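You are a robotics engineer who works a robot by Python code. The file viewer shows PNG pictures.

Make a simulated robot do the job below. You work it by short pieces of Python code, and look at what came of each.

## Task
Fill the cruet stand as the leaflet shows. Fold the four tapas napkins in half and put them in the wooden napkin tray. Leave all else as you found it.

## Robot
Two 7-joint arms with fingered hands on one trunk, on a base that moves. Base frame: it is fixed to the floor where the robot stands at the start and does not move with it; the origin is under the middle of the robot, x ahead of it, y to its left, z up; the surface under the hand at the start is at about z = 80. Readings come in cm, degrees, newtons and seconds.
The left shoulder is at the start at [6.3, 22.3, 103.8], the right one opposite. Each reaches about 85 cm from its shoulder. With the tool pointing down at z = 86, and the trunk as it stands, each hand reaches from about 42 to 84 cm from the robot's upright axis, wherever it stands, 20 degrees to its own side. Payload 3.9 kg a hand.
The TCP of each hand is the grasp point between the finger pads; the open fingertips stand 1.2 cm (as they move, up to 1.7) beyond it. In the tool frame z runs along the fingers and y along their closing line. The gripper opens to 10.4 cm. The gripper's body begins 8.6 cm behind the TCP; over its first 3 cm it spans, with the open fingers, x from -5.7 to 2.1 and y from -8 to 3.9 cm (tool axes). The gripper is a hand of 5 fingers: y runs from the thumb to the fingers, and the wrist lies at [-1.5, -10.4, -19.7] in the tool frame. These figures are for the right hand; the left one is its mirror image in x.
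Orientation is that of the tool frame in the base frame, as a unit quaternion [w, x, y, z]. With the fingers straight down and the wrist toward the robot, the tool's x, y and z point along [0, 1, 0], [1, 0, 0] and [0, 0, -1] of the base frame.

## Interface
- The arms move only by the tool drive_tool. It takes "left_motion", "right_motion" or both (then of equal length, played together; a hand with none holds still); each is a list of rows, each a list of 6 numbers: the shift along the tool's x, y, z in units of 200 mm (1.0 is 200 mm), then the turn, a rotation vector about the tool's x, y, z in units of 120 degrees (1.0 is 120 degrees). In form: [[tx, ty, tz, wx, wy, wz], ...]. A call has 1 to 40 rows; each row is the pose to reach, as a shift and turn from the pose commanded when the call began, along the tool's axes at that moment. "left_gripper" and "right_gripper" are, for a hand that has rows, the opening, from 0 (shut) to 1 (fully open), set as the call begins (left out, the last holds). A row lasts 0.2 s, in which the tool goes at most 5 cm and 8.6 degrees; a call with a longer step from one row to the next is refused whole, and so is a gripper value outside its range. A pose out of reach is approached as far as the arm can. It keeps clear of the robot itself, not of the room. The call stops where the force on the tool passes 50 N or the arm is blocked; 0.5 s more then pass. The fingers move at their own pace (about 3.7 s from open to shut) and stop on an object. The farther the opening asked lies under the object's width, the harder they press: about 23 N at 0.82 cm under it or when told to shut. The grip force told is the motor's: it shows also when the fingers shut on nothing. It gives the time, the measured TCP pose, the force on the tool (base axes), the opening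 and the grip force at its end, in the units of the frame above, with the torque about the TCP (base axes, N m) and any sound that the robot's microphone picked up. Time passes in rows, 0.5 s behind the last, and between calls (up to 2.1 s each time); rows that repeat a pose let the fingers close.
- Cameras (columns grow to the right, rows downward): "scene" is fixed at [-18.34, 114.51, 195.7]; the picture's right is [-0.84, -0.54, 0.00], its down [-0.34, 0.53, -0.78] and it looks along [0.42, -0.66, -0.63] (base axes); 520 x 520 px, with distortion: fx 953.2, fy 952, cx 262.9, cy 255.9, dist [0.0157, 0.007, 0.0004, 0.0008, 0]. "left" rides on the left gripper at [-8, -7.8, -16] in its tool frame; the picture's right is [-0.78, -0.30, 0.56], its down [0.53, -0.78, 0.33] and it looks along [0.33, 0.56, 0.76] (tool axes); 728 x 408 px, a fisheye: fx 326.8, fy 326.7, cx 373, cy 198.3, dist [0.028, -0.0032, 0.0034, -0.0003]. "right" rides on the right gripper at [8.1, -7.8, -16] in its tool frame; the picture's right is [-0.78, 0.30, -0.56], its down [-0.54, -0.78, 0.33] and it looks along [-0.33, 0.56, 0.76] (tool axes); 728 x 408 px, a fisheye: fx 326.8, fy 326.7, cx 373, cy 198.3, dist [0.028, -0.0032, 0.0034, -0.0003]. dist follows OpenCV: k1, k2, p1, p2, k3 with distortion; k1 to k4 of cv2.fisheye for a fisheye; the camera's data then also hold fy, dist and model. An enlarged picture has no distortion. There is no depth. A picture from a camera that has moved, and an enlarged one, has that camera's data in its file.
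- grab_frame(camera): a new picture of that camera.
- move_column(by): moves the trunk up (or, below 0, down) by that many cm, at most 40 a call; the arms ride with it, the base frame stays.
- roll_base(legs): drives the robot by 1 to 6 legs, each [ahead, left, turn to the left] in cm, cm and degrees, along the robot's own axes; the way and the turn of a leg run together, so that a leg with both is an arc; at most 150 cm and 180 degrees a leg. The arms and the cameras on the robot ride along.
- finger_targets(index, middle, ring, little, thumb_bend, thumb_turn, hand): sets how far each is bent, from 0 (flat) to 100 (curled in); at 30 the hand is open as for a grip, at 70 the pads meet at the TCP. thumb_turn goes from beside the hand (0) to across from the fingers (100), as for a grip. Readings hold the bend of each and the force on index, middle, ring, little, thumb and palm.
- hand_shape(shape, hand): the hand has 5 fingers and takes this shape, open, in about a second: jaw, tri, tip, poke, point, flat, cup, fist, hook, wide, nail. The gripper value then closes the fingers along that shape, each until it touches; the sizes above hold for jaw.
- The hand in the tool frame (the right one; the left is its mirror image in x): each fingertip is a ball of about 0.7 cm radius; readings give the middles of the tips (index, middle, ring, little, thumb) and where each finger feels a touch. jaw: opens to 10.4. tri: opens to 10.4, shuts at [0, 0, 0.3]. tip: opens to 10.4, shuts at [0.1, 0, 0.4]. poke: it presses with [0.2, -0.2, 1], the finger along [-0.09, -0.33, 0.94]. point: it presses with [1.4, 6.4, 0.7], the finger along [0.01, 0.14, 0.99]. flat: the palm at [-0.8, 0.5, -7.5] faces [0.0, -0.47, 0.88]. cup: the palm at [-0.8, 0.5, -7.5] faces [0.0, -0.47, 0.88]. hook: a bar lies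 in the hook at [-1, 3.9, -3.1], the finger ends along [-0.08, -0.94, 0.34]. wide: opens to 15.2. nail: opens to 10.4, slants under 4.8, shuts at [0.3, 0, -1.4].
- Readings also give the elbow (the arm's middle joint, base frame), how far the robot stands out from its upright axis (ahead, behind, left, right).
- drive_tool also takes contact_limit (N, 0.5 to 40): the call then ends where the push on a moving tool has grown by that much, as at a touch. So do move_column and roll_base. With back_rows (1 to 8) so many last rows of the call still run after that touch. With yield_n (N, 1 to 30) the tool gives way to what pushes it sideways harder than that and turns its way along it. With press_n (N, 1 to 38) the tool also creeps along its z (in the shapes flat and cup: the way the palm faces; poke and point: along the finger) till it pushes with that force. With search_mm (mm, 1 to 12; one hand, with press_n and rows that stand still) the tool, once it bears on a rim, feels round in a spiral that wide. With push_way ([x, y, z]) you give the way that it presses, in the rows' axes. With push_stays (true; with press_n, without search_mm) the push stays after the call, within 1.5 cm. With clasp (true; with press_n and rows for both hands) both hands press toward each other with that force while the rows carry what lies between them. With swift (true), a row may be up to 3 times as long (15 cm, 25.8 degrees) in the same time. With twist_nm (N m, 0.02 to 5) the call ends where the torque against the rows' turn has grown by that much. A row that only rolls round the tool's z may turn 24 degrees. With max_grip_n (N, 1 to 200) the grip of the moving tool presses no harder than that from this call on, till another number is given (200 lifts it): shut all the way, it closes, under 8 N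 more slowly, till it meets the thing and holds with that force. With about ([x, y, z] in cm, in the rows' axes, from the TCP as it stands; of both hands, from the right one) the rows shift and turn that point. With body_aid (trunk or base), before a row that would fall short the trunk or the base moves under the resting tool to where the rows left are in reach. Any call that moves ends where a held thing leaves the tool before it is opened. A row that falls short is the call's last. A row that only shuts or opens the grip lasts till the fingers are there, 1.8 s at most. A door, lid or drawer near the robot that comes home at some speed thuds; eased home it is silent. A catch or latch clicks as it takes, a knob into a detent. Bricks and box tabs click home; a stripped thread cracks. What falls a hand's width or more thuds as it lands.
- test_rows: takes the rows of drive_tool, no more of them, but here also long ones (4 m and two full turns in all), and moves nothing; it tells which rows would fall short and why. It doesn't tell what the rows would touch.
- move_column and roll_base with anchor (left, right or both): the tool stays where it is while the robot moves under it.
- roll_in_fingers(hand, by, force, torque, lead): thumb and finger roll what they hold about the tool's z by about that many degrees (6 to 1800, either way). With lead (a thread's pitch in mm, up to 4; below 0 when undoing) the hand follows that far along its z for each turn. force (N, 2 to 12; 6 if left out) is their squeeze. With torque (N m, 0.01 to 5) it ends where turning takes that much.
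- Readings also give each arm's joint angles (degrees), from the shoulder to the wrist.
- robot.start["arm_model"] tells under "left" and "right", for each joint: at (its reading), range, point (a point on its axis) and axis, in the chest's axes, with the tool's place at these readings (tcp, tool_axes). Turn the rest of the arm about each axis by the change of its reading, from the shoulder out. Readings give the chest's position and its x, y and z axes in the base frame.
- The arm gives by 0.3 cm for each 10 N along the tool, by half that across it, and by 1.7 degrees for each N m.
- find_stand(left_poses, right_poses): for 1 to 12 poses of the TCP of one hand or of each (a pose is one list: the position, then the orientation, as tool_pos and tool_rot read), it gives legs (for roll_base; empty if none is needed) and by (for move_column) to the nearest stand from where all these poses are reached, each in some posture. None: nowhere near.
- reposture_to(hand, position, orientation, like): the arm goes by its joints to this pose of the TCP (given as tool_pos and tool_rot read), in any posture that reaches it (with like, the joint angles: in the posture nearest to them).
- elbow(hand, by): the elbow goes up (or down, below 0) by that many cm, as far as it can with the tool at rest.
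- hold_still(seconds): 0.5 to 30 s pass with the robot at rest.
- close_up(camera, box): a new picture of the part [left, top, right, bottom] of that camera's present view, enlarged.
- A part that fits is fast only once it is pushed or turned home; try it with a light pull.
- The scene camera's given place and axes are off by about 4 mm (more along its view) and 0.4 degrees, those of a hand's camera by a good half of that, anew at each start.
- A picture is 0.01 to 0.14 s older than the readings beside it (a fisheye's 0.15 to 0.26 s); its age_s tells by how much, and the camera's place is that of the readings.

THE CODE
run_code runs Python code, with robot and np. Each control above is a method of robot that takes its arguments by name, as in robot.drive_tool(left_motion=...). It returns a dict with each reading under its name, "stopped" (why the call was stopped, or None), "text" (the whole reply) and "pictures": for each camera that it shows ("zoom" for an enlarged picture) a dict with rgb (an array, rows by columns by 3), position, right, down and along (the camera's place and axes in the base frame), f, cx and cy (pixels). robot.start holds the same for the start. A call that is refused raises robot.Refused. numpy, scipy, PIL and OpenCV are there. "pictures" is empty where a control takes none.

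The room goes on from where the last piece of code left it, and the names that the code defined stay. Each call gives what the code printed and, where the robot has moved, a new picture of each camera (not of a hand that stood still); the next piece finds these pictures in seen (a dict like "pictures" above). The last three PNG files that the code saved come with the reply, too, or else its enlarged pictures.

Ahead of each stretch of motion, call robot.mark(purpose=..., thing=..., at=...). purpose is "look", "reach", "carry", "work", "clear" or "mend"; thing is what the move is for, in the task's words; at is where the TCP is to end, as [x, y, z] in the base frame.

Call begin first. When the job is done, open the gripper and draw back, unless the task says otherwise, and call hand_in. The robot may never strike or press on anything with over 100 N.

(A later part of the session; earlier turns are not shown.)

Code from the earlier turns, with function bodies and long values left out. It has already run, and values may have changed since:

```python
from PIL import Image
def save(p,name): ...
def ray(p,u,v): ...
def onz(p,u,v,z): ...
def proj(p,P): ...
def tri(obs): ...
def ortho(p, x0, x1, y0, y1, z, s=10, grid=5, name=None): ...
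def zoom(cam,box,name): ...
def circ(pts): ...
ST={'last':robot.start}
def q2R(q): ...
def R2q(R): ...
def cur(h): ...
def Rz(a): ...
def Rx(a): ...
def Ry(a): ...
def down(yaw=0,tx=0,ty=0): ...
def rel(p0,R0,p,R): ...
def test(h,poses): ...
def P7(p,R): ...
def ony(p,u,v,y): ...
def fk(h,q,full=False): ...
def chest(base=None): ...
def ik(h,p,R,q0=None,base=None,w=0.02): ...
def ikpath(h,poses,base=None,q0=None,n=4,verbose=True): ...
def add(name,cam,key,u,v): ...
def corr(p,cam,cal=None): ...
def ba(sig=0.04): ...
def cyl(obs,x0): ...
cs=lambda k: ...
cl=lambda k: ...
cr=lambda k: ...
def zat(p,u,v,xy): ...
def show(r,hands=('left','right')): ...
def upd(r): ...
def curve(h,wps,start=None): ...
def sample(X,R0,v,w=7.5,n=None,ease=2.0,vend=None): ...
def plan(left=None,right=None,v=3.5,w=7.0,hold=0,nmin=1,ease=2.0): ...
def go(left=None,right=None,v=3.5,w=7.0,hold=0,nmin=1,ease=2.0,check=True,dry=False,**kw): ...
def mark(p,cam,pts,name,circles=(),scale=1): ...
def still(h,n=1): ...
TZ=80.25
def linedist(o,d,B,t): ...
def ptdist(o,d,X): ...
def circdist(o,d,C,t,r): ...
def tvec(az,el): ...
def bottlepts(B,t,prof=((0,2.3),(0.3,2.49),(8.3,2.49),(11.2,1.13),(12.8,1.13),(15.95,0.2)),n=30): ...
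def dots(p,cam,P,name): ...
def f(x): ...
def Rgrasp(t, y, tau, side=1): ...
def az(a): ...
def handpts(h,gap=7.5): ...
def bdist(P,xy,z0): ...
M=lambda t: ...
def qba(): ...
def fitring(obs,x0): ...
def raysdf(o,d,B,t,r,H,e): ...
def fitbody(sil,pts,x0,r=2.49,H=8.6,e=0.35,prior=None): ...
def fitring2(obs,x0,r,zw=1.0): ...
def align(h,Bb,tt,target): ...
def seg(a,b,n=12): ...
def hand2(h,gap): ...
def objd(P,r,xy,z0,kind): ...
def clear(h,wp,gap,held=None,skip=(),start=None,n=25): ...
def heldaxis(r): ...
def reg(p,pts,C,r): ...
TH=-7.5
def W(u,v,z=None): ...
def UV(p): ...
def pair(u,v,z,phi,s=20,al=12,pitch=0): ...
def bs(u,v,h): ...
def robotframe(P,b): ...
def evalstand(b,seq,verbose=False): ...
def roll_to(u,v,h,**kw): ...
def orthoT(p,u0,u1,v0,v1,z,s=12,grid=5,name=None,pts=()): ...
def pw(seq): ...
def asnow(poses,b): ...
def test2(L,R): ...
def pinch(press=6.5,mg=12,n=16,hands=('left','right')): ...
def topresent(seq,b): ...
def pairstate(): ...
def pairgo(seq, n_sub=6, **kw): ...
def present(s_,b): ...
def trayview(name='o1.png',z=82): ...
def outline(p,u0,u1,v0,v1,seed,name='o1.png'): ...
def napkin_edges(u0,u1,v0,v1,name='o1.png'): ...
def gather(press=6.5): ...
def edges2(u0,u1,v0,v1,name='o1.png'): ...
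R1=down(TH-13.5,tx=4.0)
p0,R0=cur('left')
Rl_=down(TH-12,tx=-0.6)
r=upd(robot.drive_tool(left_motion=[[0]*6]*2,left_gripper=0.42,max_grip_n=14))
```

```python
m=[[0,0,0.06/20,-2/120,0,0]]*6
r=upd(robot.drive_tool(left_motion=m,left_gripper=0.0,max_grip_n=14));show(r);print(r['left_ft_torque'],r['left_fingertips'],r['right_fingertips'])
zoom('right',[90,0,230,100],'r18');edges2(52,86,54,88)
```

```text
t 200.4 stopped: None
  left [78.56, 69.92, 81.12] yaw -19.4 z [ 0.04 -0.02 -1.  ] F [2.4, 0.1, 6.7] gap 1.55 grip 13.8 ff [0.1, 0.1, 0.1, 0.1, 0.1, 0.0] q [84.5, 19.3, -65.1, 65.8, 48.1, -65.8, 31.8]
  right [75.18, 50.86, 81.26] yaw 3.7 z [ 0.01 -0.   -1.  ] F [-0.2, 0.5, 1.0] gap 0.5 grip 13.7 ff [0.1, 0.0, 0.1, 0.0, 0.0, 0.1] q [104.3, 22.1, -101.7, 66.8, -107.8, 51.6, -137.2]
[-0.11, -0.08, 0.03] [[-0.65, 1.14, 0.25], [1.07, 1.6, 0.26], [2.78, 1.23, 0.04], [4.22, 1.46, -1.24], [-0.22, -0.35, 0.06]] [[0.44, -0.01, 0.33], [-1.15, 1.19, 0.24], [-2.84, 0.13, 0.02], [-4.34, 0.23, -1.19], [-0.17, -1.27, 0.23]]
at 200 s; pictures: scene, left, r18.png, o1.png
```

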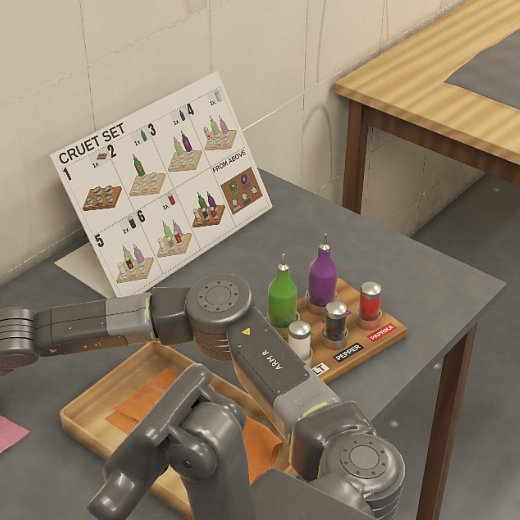

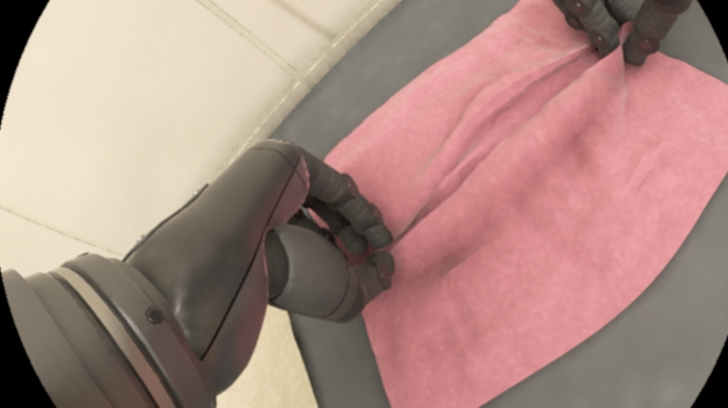

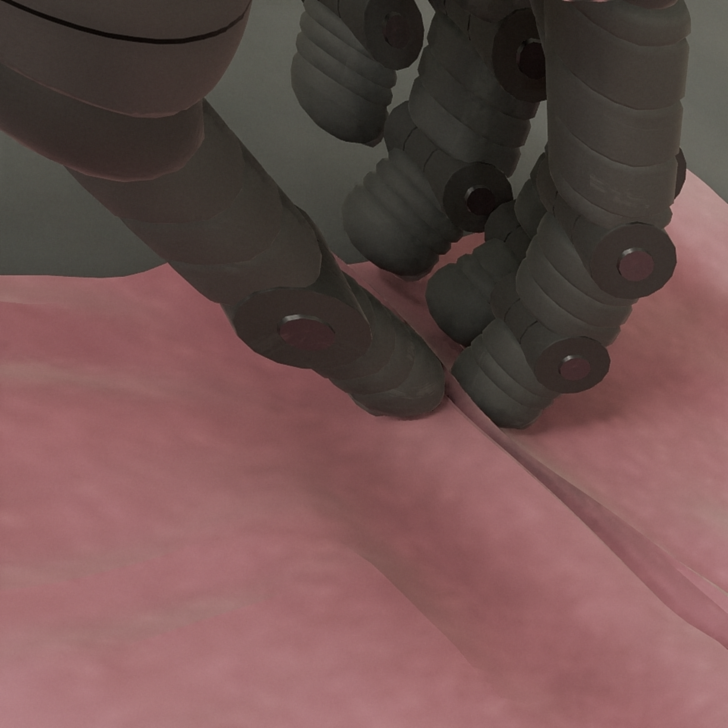

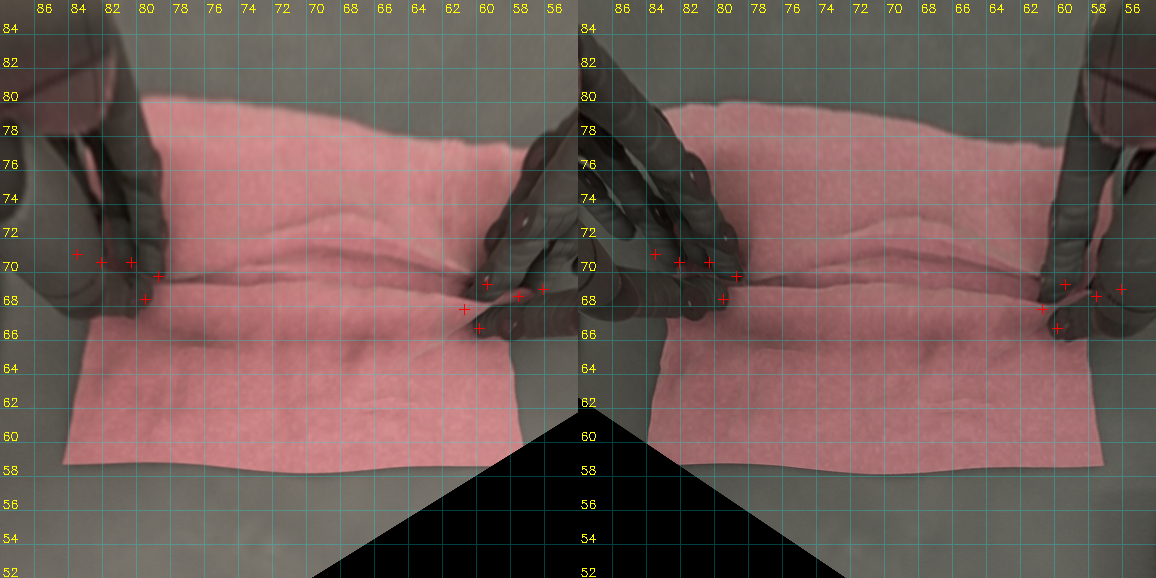

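```python
pl_,Rl_=cur('left');pr_,Rr_=cur('right')
robot.mark(purpose='work',thing='pink tapas napkin',at=[float(a) for a in pr_+[0,0,14]])
r=go(left=[(pl_+[0,0,3],Rl_)],right=[(pr_+[0,0,3],Rr_)],v=0.6,check=False);print(r['left_fingertips'],r['right_fingertips'])
zoom('right',[70,0,250,120],'r18');edges2(52,86,54,88)
```

```text
t 202.6 stopped: None
  left [78.51, 70.03, 83.69] yaw -19.4 z [ 0.03 -0.02 -1.  ] F [-0.3, 0.1, 0.1] gap 0.59 grip 14.3 ff [0.0, 0.0, 0.1, 0.0, 0.1, 0.1] q [86.8, 19.2, -64.0, 66.1, 49.5, -69.0, 30.9]
  right [75.18, 50.86, 84.21] yaw 3.7 z [ 0.01 -0.   -1.  ] F [0.1, 0.4, 0.1] gap 0.5 grip 13.8 ff [0.1, 0.0, 0.0, 0.0, 0.1, 0.0] q [106.8, 22.4, -100.4, 67.2, -105.8, 54.3, -138.6]
[[-0.73, 0.9, 0.33], [1.12, 1.03, 0.23], [2.84, 0.61, 0.06], [4.25, 0.77, -1.09], [-0.07, -0.21, 0.04]] [[0.44, -0.01, 0.33], [-1.15, 1.19, 0.24], [-2.84, 0.13, 0.02], [-4.34, 0.23, -1.19], [-0.17, -1.27, 0.23]]
at 203 s; pictures: scene, right, left, r18.png, o1.png
```

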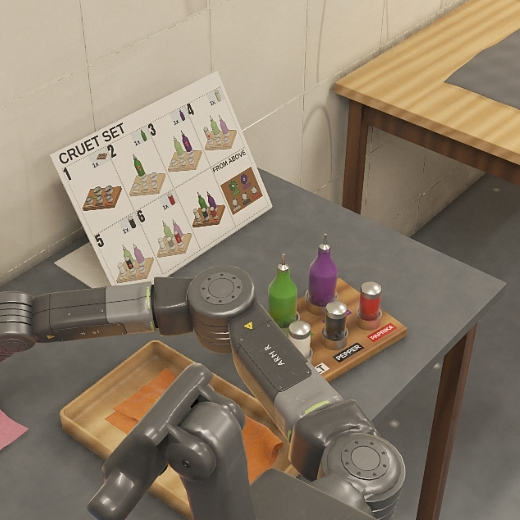

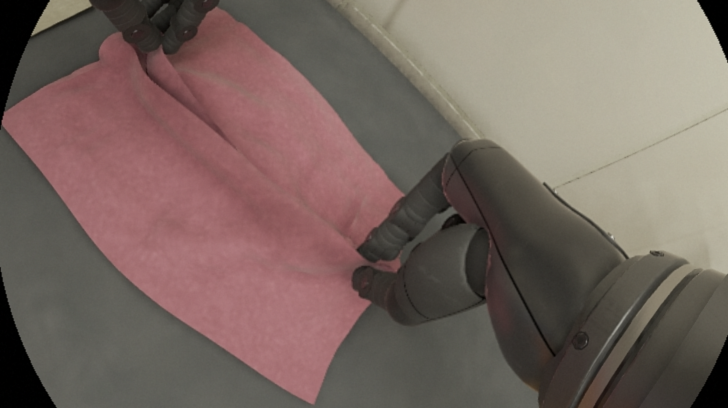

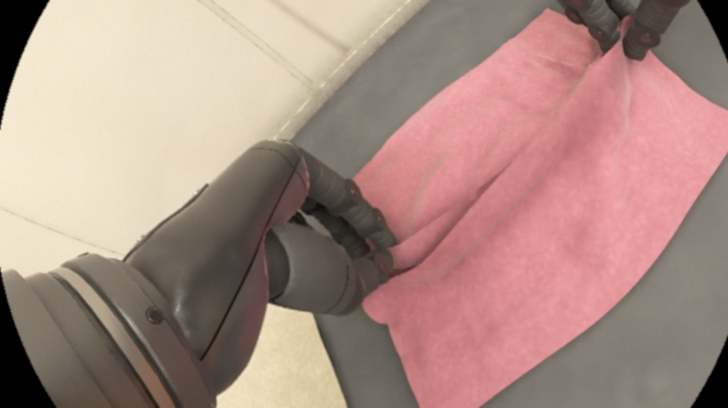

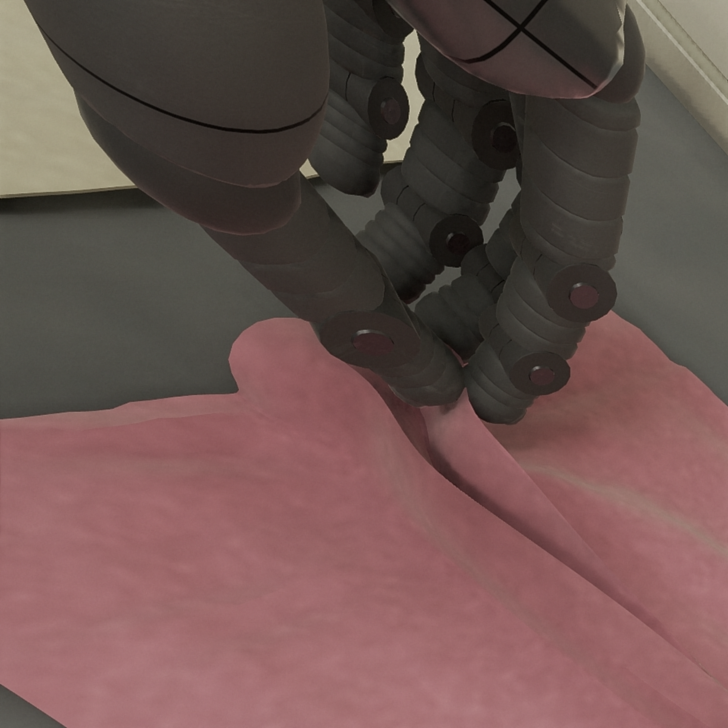

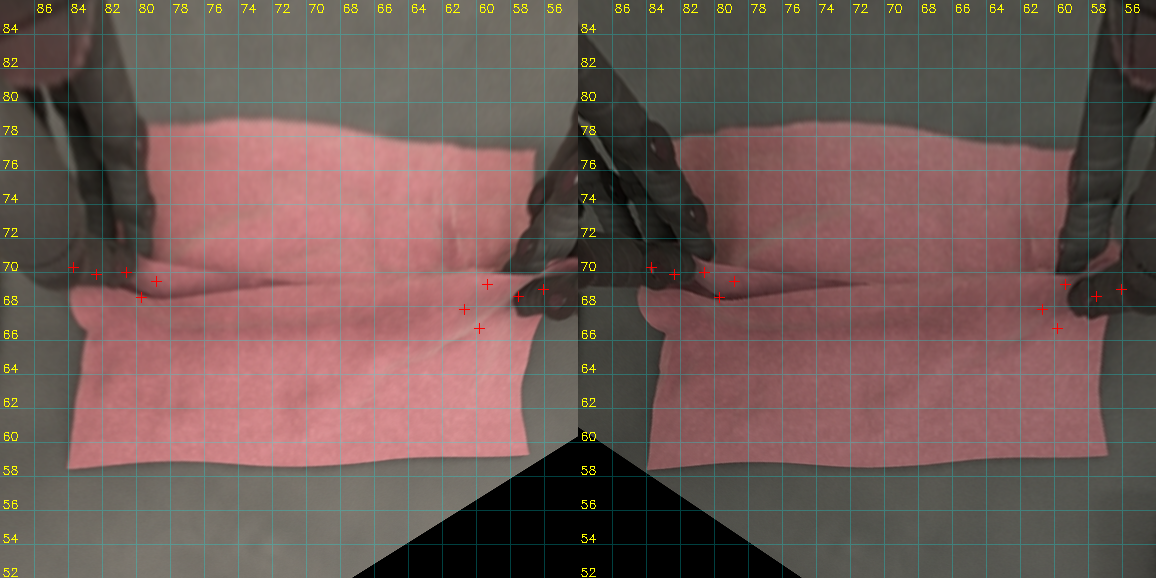

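```python
robot.mark(purpose='mend',thing='pink tapas napkin',at=[float(a) for a in W(68.5,79.5,81.2)])
p0,R0=cur('left');Rl_=down(TH-12,tx=-2.0)
r=go(left=[(W(68.5,79.5,84.6),Rl_)],nmin=6,left_gripper=0.8,check=False)
r=go(left=[(W(68.5,79.5,81.6),Rl_)],v=1.2,check=False)
r=upd(robot.drive_tool(left_motion=[[0]*6]*4,press_n=7));show(r,['left']);print(r['left_ft_torque'],r['left_fingertips'])
zoom('right',[50,0,270,130],'r18');edges2(52,86,54,88)
```

```text
t 204.7 stopped: None
  left [78.33, 69.92, 84.51] yaw -19.4 z [ 0.04 -0.01 -1.  ] F [-0.2, 0.3, 0.4] gap 8.37 grip 0.0 ff [0.0, 0.0, 0.0, 0.0, 0.0, 0.1] q [87.7, 18.9, -64.0, 66.4, 49.4, -70.4, 31.1]
t 206.1 stopped: None
  left [78.27, 69.79, 81.63] yaw -19.5 z [ 0.03 -0.02 -1.  ] F [-0.5, 0.4, 0.6] gap 8.37 grip 0.1 ff [0.0, 0.1, 0.0, 0.0, 0.0, 0.1] q [84.7, 19.0, -64.2, 66.3, 48.0, -67.6, 31.6]
t 207.5 stopped: None
  left [78.29, 69.8, 81.24] yaw -19.4 z [ 0.03 -0.01 -1.  ] F [1.3, 0.1, 7.5] gap 8.34 grip 0.0 ff [0.0, 0.0, 0.0, 0.0, 0.1, 0.0] q [84.5, 18.7, -64.3, 65.5, 47.9, -67.4, 31.2]
[0.08, 0.34, -0.03] [[-0.57, 4.79, 0.36], [1.07, 4.85, 0.41], [2.76, 4.85, -0.04], [4.21, 5.04, -1.61], [0.0, -4.87, 0.29]]
at 207 s; pictures: scene, left, r18.png, o1.png
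```

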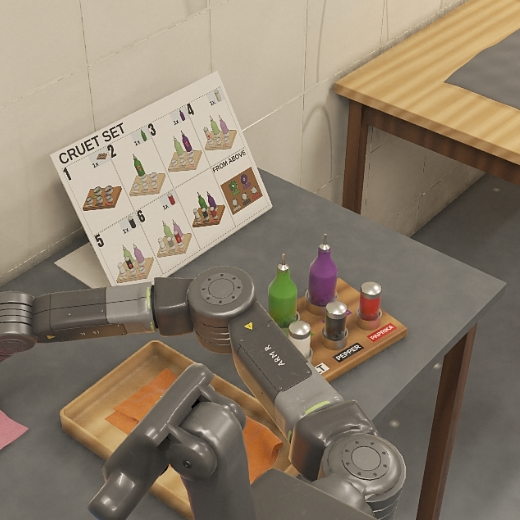

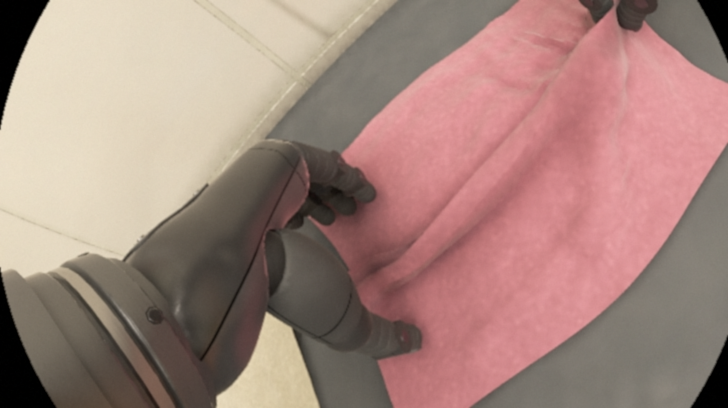

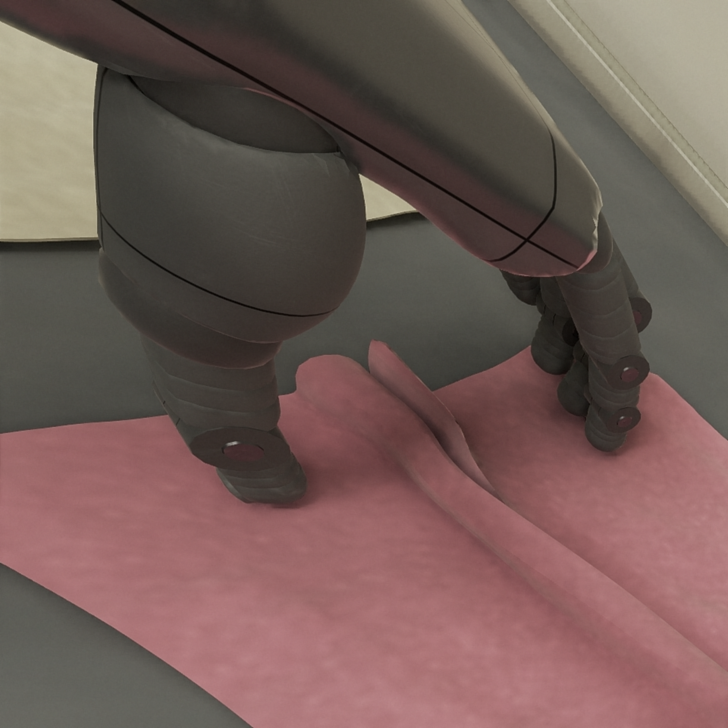

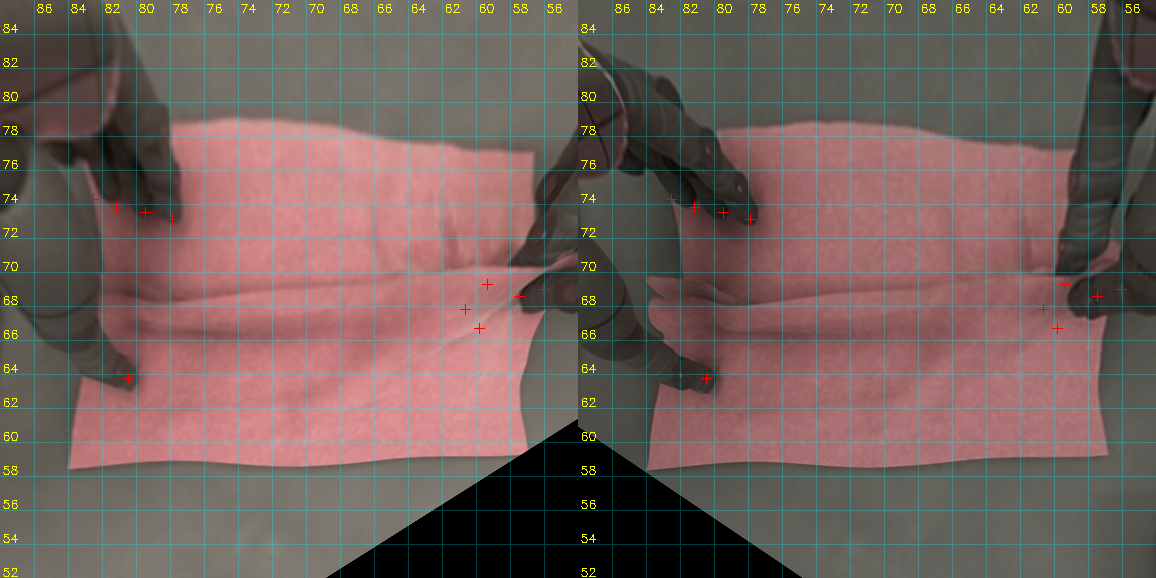

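```python
def tipload(h,r):
    # torque about the tool's x: >0 when the thumb bears more
    R=cur(h)[1];return float(np.dot(r[h+'_ft_torque'],R[:,0])),r[h+'_contact_force'][2]
print(tipload('left',r))
m=[[0,0,0,0.8/120,0,0]]*3
r=upd(robot.drive_tool(left_motion=m,press_n=7.5));show(r,['left']);print(tipload('left',r),r['left_fingertips'])
```

```text
(0.34734059007791646, 7.5)
t 208.4 stopped: None
  left [78.34, 69.83, 81.19] yaw -19.4 z [ 0.02 -0.01 -1.  ] F [0.6, -0.2, 7.0] gap 8.37 grip 0.1 ff [0.0, 0.0, 0.0, 0.1, 0.1, 0.0] q [84.7, 18.3, -64.2, 64.6, 48.3, -67.7, 30.7]
(0.20858869092796314, 7.0) [[-0.57, 4.79, 0.36], [1.07, 4.85, 0.41], [2.76, 4.85, -0.04], [4.21, 5.04, -1.61], [-0.09, -5.01, 0.33]]
at 208 s; pictures: scene
```

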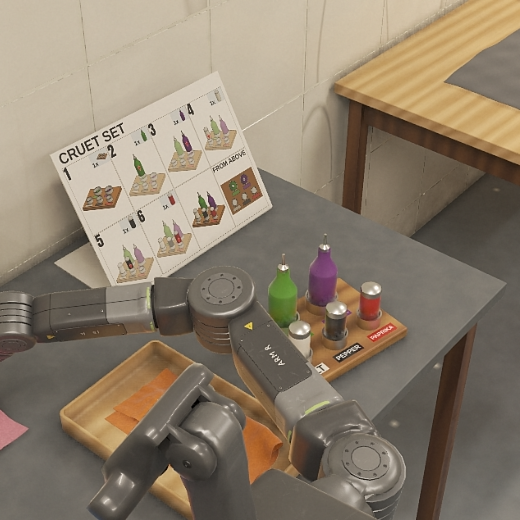

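```python
r=upd(robot.drive_tool(left_motion=[[0]*6]*2,left_gripper=0.35,max_grip_n=14));show(r,['left']);print(tipload('left',r),r['left_fingertips'])
zoom('right',[70,0,250,120],'r18');edges2(52,86,54,88)
```

```text
t 210.6 stopped: stopped in row 2 (left hand): the held thing left the tool; the commanded pose is now the measured one
  left [78.22, 69.89, 81.26] yaw -19.4 z [ 0.01 -0.   -1.  ] F [-0.9, 0.1, 2.5] gap 3.32 grip 0.1 ff [0.0, 0.0, 0.0, 0.0, 0.2, 0.0] q [85.0, 18.3, -64.1, 64.7, 48.7, -68.6, 30.6]
(-0.018871126942966318, 2.5) [[-0.64, 2.51, 0.36], [1.15, 2.58, 0.41], [2.66, 2.46, -0.02], [4.25, 2.63, -1.17], [-0.03, -2.48, 0.28]]
at 211 s; pictures: scene, left, r18.png, o1.png
```

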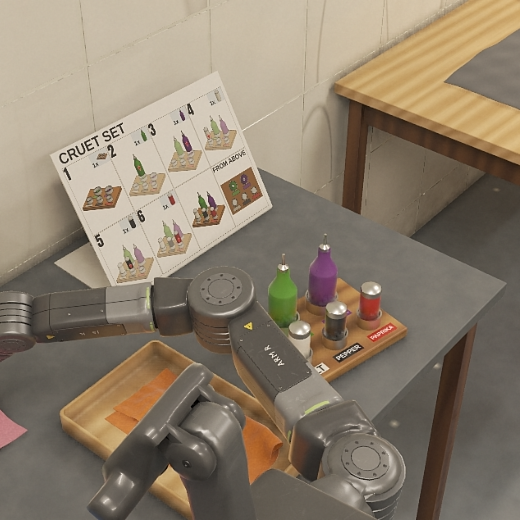

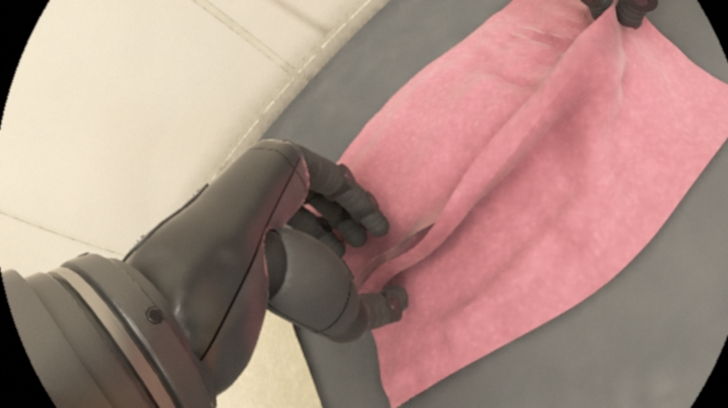

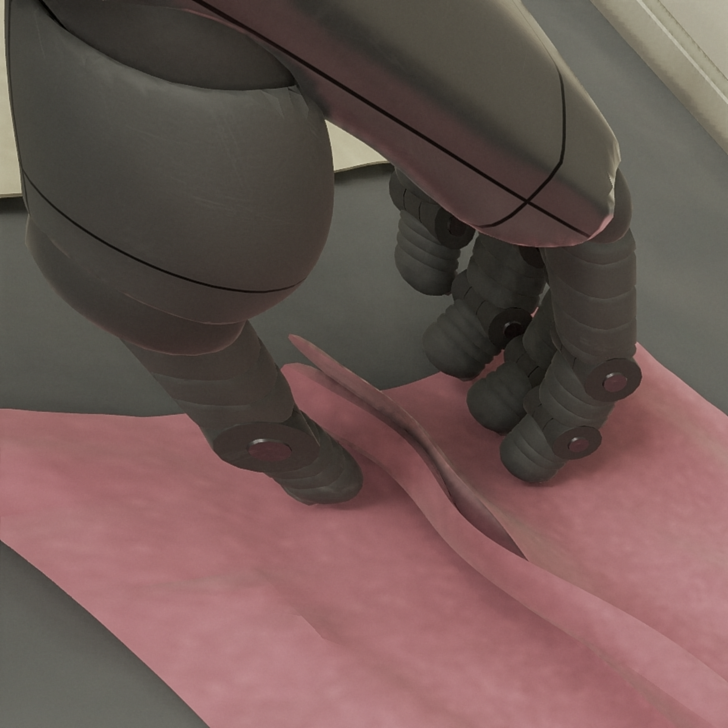

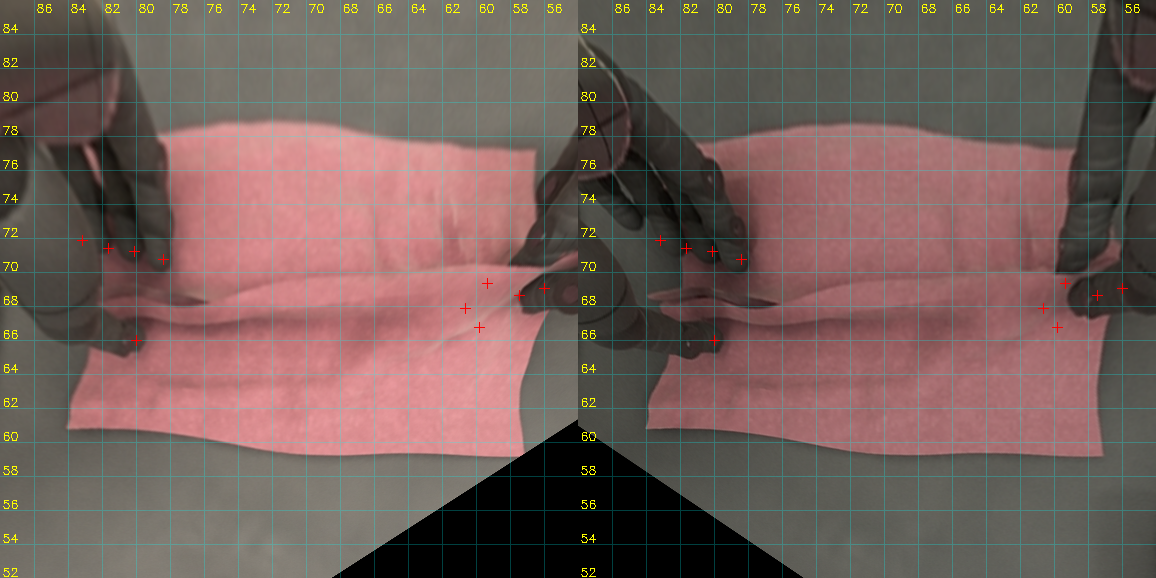

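```python
m=[[0,0,0.08/20,0.4/120,0,0]]*5
r=upd(robot.drive_tool(left_motion=m,left_gripper=0.0,max_grip_n=14));show(r,['left']);print(tipload('left',r),r['left_fingertips'])
zoom('right',[70,0,250,120],'r18');edges2(52,86,54,88)
```

```text
t 212.2 stopped: None
  left [78.31, 69.87, 81.25] yaw -19.4 z [ 0.01 -0.   -1.  ] F [1.3, -0.7, 3.2] gap 0.99 grip 8.0 ff [0.1, 0.0, 0.0, 0.0, 0.1, 0.0] q [85.0, 18.1, -64.1, 64.3, 48.6, -68.4, 30.4]
(-0.008899741490952183, 3.2) [[-0.57, 0.39, 0.42], [1.08, 1.09, 0.43], [2.77, 0.35, 0.15], [4.27, 0.67, -1.16], [0.04, -1.92, 0.28]]
at 213 s; pictures: scene, left, r18.png, o1.png
```

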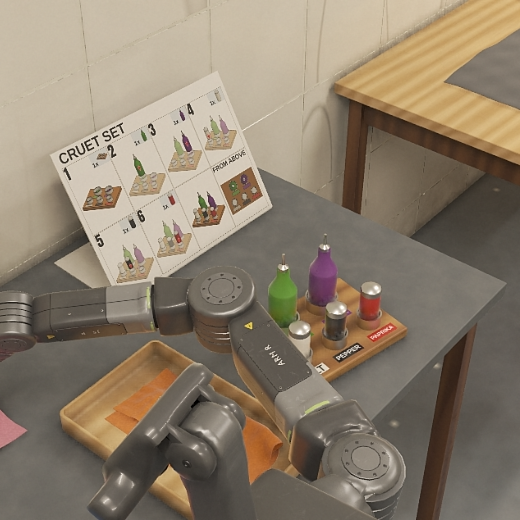

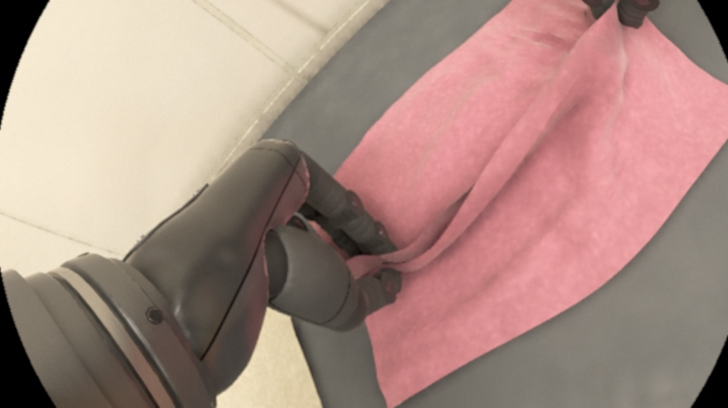

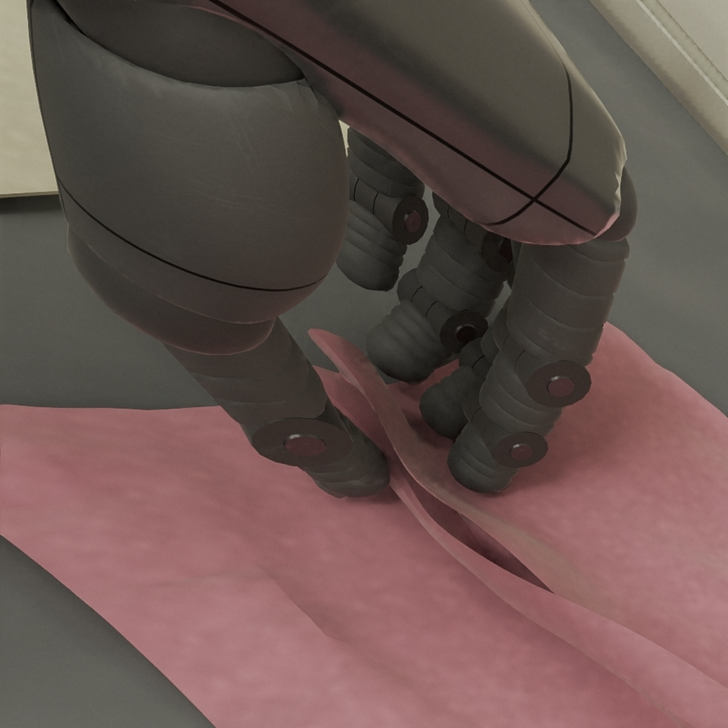

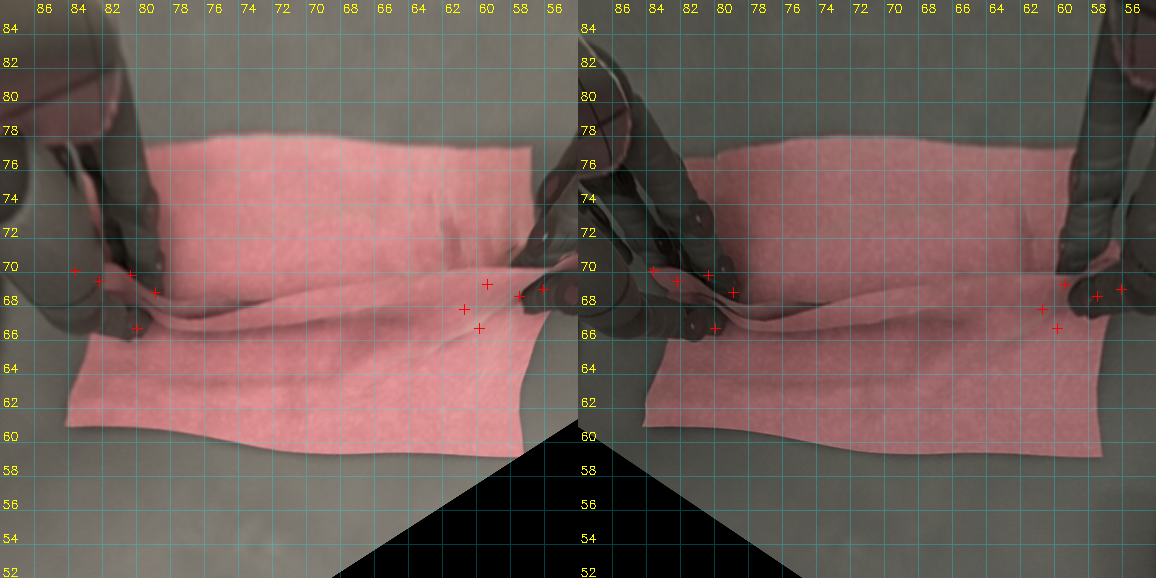

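```python
robot.mark(purpose='work',thing='pink tapas napkin',at=[float(a) for a in W(66,60.3,93)])
pl_,Rl_=cur('left');r=go(left=[(pl_+[0,0,0.25],Rl_)],hold=3,check=False);print(r['left_fingertips'])
L,R=pw([(68.0,69.9,86,-1.5,19.3),(67,69.9,90,-1,19.4),(65,70.2,93.5,-2,19.5)])
r=go(left=L,right=R,v=1.2,ease=3);print(r['left_fingertips'],r['right_fingertips'])
```

```text
t 214.0 stopped: None
  left [78.22, 69.88, 81.4] yaw -19.3 z [ 0.01 -0.   -1.  ] F [0.3, -0.1, 1.9] gap 0.0 grip 14.5 ff [0.0, 0.0, 0.1, 0.0, 0.1, 0.0] q [85.1, 18.1, -64.1, 64.4, 48.8, -68.8, 30.4]
[[-0.57, 0.08, 0.42], [1.14, 0.33, 0.4], [2.74, -0.02, 0.12], [4.23, 0.17, -1.18], [0.01, -1.19, 0.18]]
t 217.2 stopped: None
  left [75.24, 70.77, 93.46] yaw -21.3 z [ 0. -0. -1.] F [-0.5, 0.5, -0.1] gap 0.0 grip 14.1 ff [0.0, 0.0, 0.0, 0.0, 0.0, 0.1] q [94.9, 21.0, -60.2, 72.1, 55.9, -82.1, 29.8]
  right [71.98, 51.53, 93.45] yaw 2.8 z [-0. -0. -1.] F [0.0, 0.2, -0.3] gap 0.5 grip 14.2 ff [0.1, 0.0, 0.0, 0.1, 0.1, 0.0] q [115.9, 25.3, -97.0, 74.4, -101.1, 64.8, -136.8]
[[-0.57, 0.08, 0.42], [1.08, 0.31, 0.28], [2.74, -0.02, 0.12], [4.23, 0.17, -1.18], [0.01, -1.19, 0.18]] [[0.44, -0.01, 0.33], [-1.15, 1.19, 0.24], [-2.84, 0.13, 0.02], [-4.34, 0.23, -1.19], [-0.17, -1.27, 0.23]]
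at 217 s; pictures: scene, right, left
```

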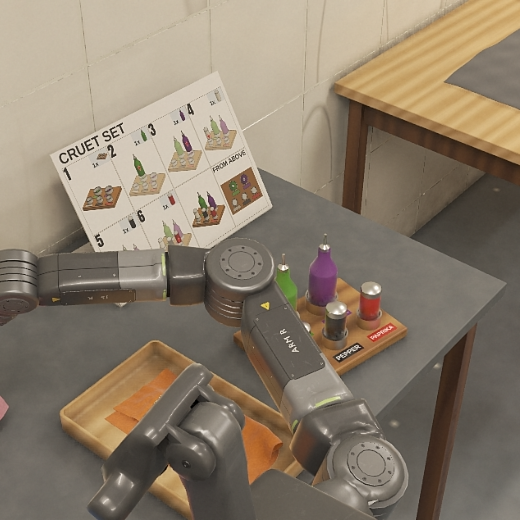

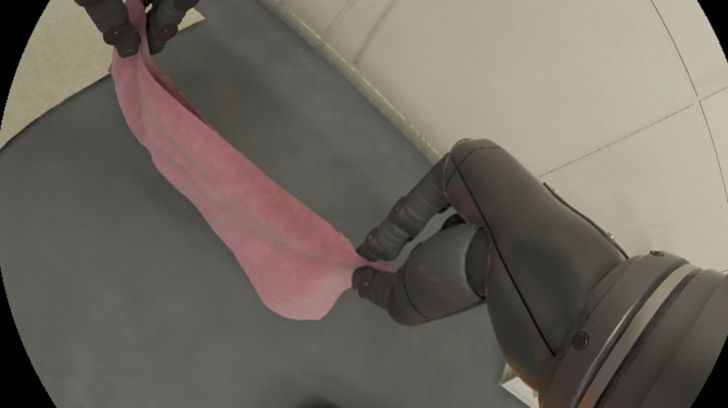

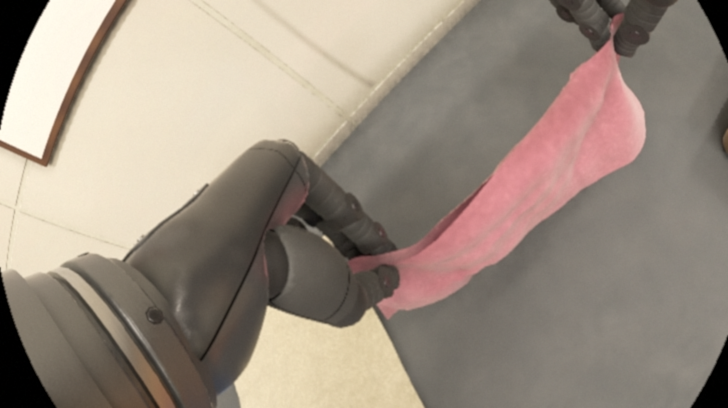

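```python
TB=(-3,79,-50)
robot.mark(purpose='carry',thing='pink tapas napkin',at=[float(a) for a in W(28.7,37.5,83.8)])
tgt=present((38.6,57,95,-87,19.7),TB)
ty=topresent([(38.6,57,95,-87,19.7),(38.5,54,89.5,-90,19.7),(38.5,47,87.5,-90,19.7),(38.5,37,83.8,-90,19.7),(38.5,38,89,-90,19.7)],TB)
print(tgt,test2(*ty).split('\n')[0])
r=pairgo([tgt],v=2.6,w=5,ease=3)
if r['stopped'] is None:
    r=roll_to(*TB);print(pairstate())
zoom('scene',[20,370,220,520],'s22')
```

```text
(np.float64(40.96420203866711), np.float64(87.96573925030417), 95, -37.400000000000006, 19.7) every row is in reach
t 221.7 stopped: None
  left [59.11, 88.91, 95.07] yaw -57.2 z [-0.    0.01 -1.  ] F [-0.5, 0.2, 0.0] gap 0.0 grip 14.2 ff [0.0, 0.0, 0.0, 0.0, 0.0, 0.0] q [81.7, 59.6, -43.1, 105.9, 93.0, -85.2, -6.6]
  right [45.25, 75.1, 94.91] yaw -33.0 z [ 0.01 -0.   -1.  ] F [0.3, 0.3, 0.1] gap 0.5 grip 14.1 ff [0.0, 0.0, 0.0, 0.0, 0.0, 0.1] q [133.3, -7.4, -93.9, 102.4, -87.5, 101.0, -49.0]
base [6.88, 78.54, -57.5] uv [-3.43 78.77] -50.0
t 224.3 stopped: None
  left [55.51, 50.47, 95.03] yaw -106.8 z [ 0.    0.01 -1.  ] F [0.0, 0.5, -0.2] gap 0.0 grip 13.9 ff [0.1, 0.0, 0.1, 0.0, 0.1, 0.1] q [81.6, 59.6, -43.2, 106.0, 92.9, -85.2, -6.6]
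  right [36.02, 52.06, 94.92] yaw -82.5 z [-0. -0. -1.] F [0.2, 0.0, 0.3] gap 0.5 grip 13.9 ff [0.0, 0.0, 0.0, 0.0, 0.0, 0.0] q [133.3, -7.4, -93.9, 102.5, -87.5, 101.0, -49.0]
(np.float64(38.682048836611486), np.float64(56.799952005279046), np.float64(94.975), np.float64(-87.16387846882807), np.float64(19.555058169179652))
at 224 s; pictures: scene, right, left, s22.png
```

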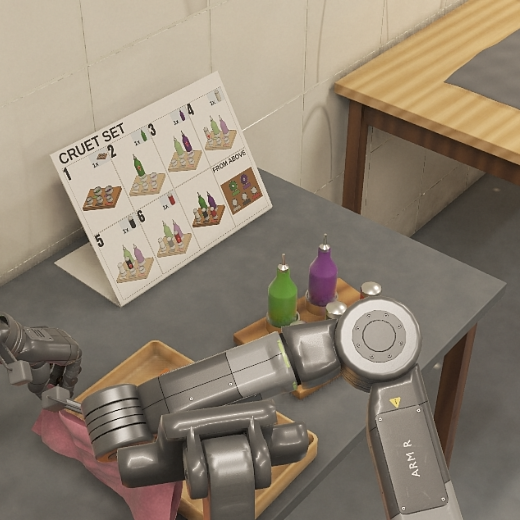

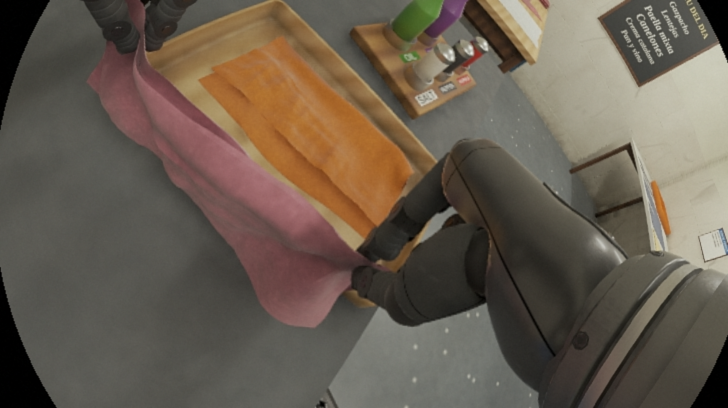

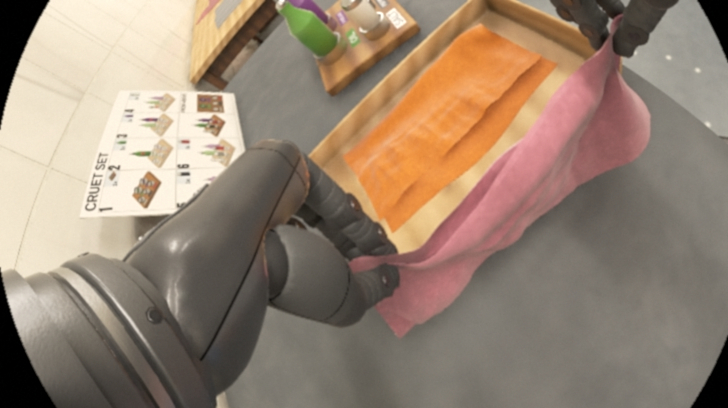

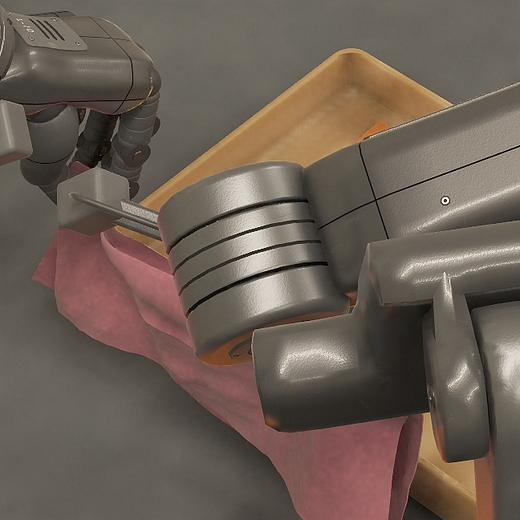

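```python
zoom('right',[180,0,440,260],'r24');zoom('left',[320,0,600,260],'l24')
Image.fromarray(np.concatenate([orthoT(g,18,59,28,58,81.3,s=16,grid=5) for g in (cl('l24'),cr('r24'))],1)).save('o1.png')
```

```text
at 226 s; pictures: r24.png, l24.png, o1.png
```

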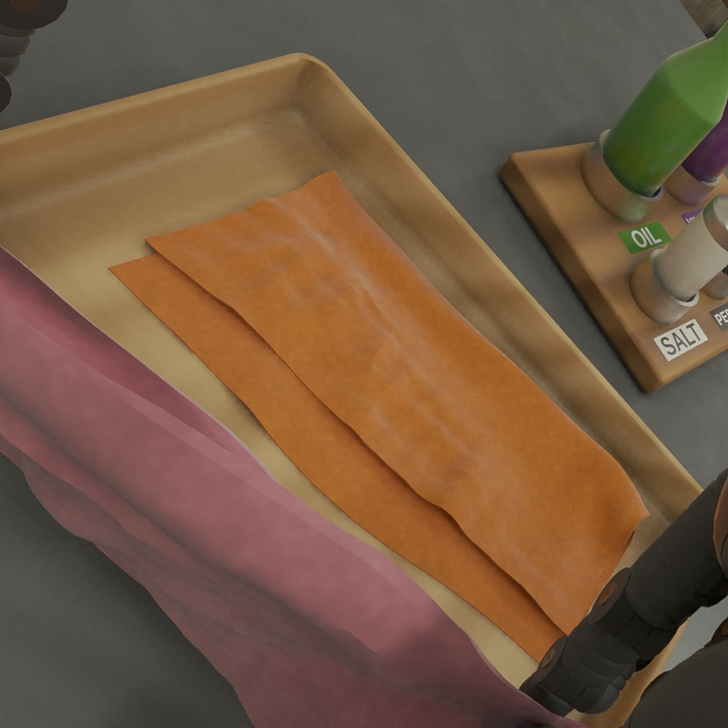

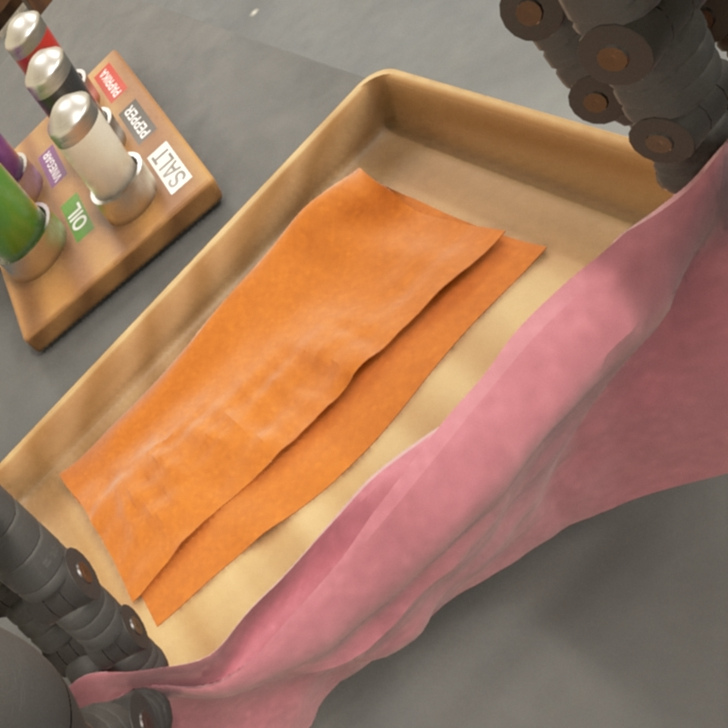

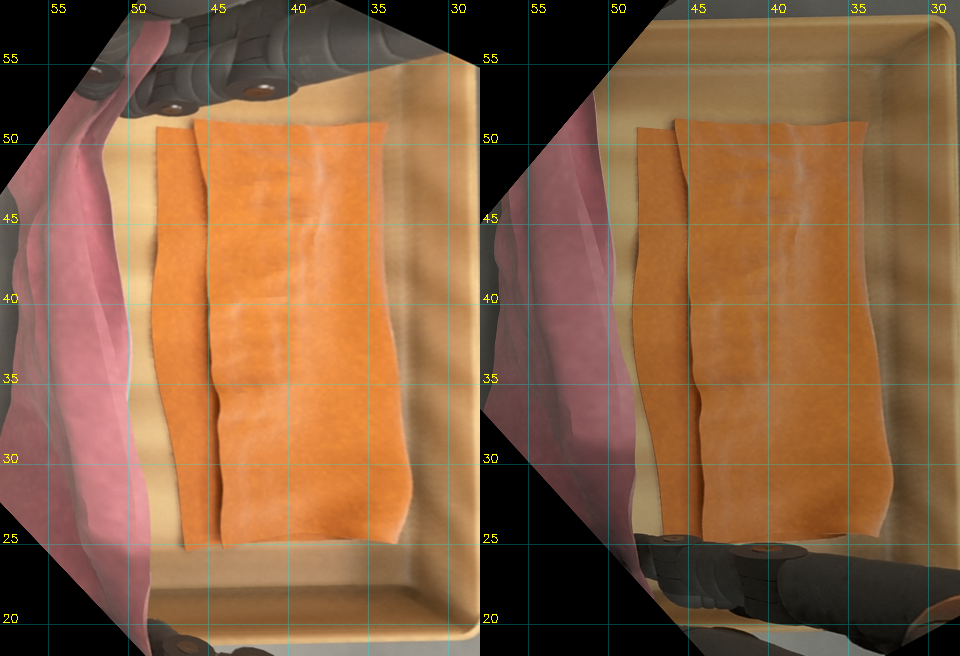

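```python
print(pairstate()); print(bs)
import inspect
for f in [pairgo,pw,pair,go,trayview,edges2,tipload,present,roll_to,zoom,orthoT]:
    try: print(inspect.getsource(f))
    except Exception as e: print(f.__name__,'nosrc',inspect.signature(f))
```

```text
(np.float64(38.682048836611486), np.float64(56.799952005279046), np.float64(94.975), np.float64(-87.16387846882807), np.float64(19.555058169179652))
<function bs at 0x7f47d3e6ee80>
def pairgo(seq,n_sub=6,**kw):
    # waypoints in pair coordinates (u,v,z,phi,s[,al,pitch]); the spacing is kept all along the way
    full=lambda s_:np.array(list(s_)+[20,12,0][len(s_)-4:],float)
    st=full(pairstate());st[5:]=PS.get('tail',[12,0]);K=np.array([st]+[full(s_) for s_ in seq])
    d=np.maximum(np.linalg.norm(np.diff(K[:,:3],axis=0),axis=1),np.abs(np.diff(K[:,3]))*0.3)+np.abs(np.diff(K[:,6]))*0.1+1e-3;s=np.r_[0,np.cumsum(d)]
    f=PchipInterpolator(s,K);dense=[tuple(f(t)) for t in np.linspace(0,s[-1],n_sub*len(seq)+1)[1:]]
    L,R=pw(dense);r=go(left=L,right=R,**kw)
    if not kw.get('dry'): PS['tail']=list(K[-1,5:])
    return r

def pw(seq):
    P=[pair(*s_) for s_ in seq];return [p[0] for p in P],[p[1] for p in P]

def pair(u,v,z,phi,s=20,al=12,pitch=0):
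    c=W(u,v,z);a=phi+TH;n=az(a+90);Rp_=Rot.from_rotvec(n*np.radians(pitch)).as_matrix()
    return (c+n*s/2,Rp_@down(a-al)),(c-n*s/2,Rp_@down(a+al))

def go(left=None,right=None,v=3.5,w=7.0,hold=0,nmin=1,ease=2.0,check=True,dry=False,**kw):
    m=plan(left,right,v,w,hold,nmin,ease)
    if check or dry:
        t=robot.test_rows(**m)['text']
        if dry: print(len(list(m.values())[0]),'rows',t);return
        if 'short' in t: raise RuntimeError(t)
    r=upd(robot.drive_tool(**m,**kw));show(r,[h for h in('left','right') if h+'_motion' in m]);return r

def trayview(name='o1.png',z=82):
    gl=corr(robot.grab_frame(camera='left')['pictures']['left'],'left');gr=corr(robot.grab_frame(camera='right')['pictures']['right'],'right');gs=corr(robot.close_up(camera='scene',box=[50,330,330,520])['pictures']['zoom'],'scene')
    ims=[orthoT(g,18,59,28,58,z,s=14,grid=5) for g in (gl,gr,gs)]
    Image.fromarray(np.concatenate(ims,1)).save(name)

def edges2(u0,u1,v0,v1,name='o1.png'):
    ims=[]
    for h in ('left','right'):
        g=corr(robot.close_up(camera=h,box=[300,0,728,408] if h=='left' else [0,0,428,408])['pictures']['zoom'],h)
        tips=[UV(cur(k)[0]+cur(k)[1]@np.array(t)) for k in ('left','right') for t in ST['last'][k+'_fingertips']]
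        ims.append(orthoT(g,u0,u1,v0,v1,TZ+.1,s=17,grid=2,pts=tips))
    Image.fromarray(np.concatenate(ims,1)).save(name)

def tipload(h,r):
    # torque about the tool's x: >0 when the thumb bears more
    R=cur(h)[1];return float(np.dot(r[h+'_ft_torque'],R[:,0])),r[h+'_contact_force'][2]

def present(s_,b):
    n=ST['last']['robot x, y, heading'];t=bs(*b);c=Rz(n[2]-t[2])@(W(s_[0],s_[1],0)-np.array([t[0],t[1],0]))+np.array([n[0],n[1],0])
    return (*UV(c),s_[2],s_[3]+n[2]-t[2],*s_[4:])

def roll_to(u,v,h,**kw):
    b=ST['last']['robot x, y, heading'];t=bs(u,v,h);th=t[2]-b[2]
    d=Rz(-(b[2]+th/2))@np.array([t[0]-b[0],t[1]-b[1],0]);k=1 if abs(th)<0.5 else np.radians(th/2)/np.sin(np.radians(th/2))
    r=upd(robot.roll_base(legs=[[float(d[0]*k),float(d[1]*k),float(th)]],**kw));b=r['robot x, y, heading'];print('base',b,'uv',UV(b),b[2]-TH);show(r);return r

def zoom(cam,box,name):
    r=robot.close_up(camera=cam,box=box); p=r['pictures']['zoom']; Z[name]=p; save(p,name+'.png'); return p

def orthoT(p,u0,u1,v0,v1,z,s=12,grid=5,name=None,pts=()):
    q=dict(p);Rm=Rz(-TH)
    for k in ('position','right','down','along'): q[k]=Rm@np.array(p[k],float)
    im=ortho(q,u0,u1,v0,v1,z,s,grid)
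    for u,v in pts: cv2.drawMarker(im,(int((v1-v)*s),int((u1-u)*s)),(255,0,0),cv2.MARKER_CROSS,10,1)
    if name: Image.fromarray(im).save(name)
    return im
at 226 s; pictures: none, as the robot has not moved
```

```python
robot.mark(purpose="carry",thing="pink napkin into the napkin tray",at=[float(x) for x in W(38.5,37.5,83.9)])
r=pairgo([(38.6,55.8,91,-90,19.7),(38.5,53,88.8,-90,19.7),(38.5,47,87.3,-90,19.7),(38.5,41.5,85.3,-90,19.7),(38.5,37.5,83.9,-90,19.7)],v=1.6,ease=3)
print(pairstate())
trayview()
```

```text
t 230.0 stopped: None
  left [52.83, 30.85, 83.9] yaw -109.3 z [ 0.  0. -1.] F [0.1, 0.7, 0.1] gap 0.0 grip 13.9 ff [0.0, 0.0, 0.0, 0.0, 0.0, 0.0] q [81.7, 28.9, -54.4, 73.3, 75.9, -73.3, -17.2]
  right [33.29, 33.39, 83.88] yaw -85.3 z [ 0.  0. -1.] F [0.4, 0.0, 0.1] gap 0.5 grip 14.3 ff [0.0, 0.0, 0.0, 0.1, 0.1, 0.0] q [116.7, 13.0, -107.3, 102.7, -110.9, 90.3, -61.4]
(np.float64(38.49911443664822), np.float64(37.46566678432222), np.float64(83.89), np.float64(-89.90633542791333), np.float64(19.70440559874872))
at 230 s; pictures: scene, right, left, o1.png
```

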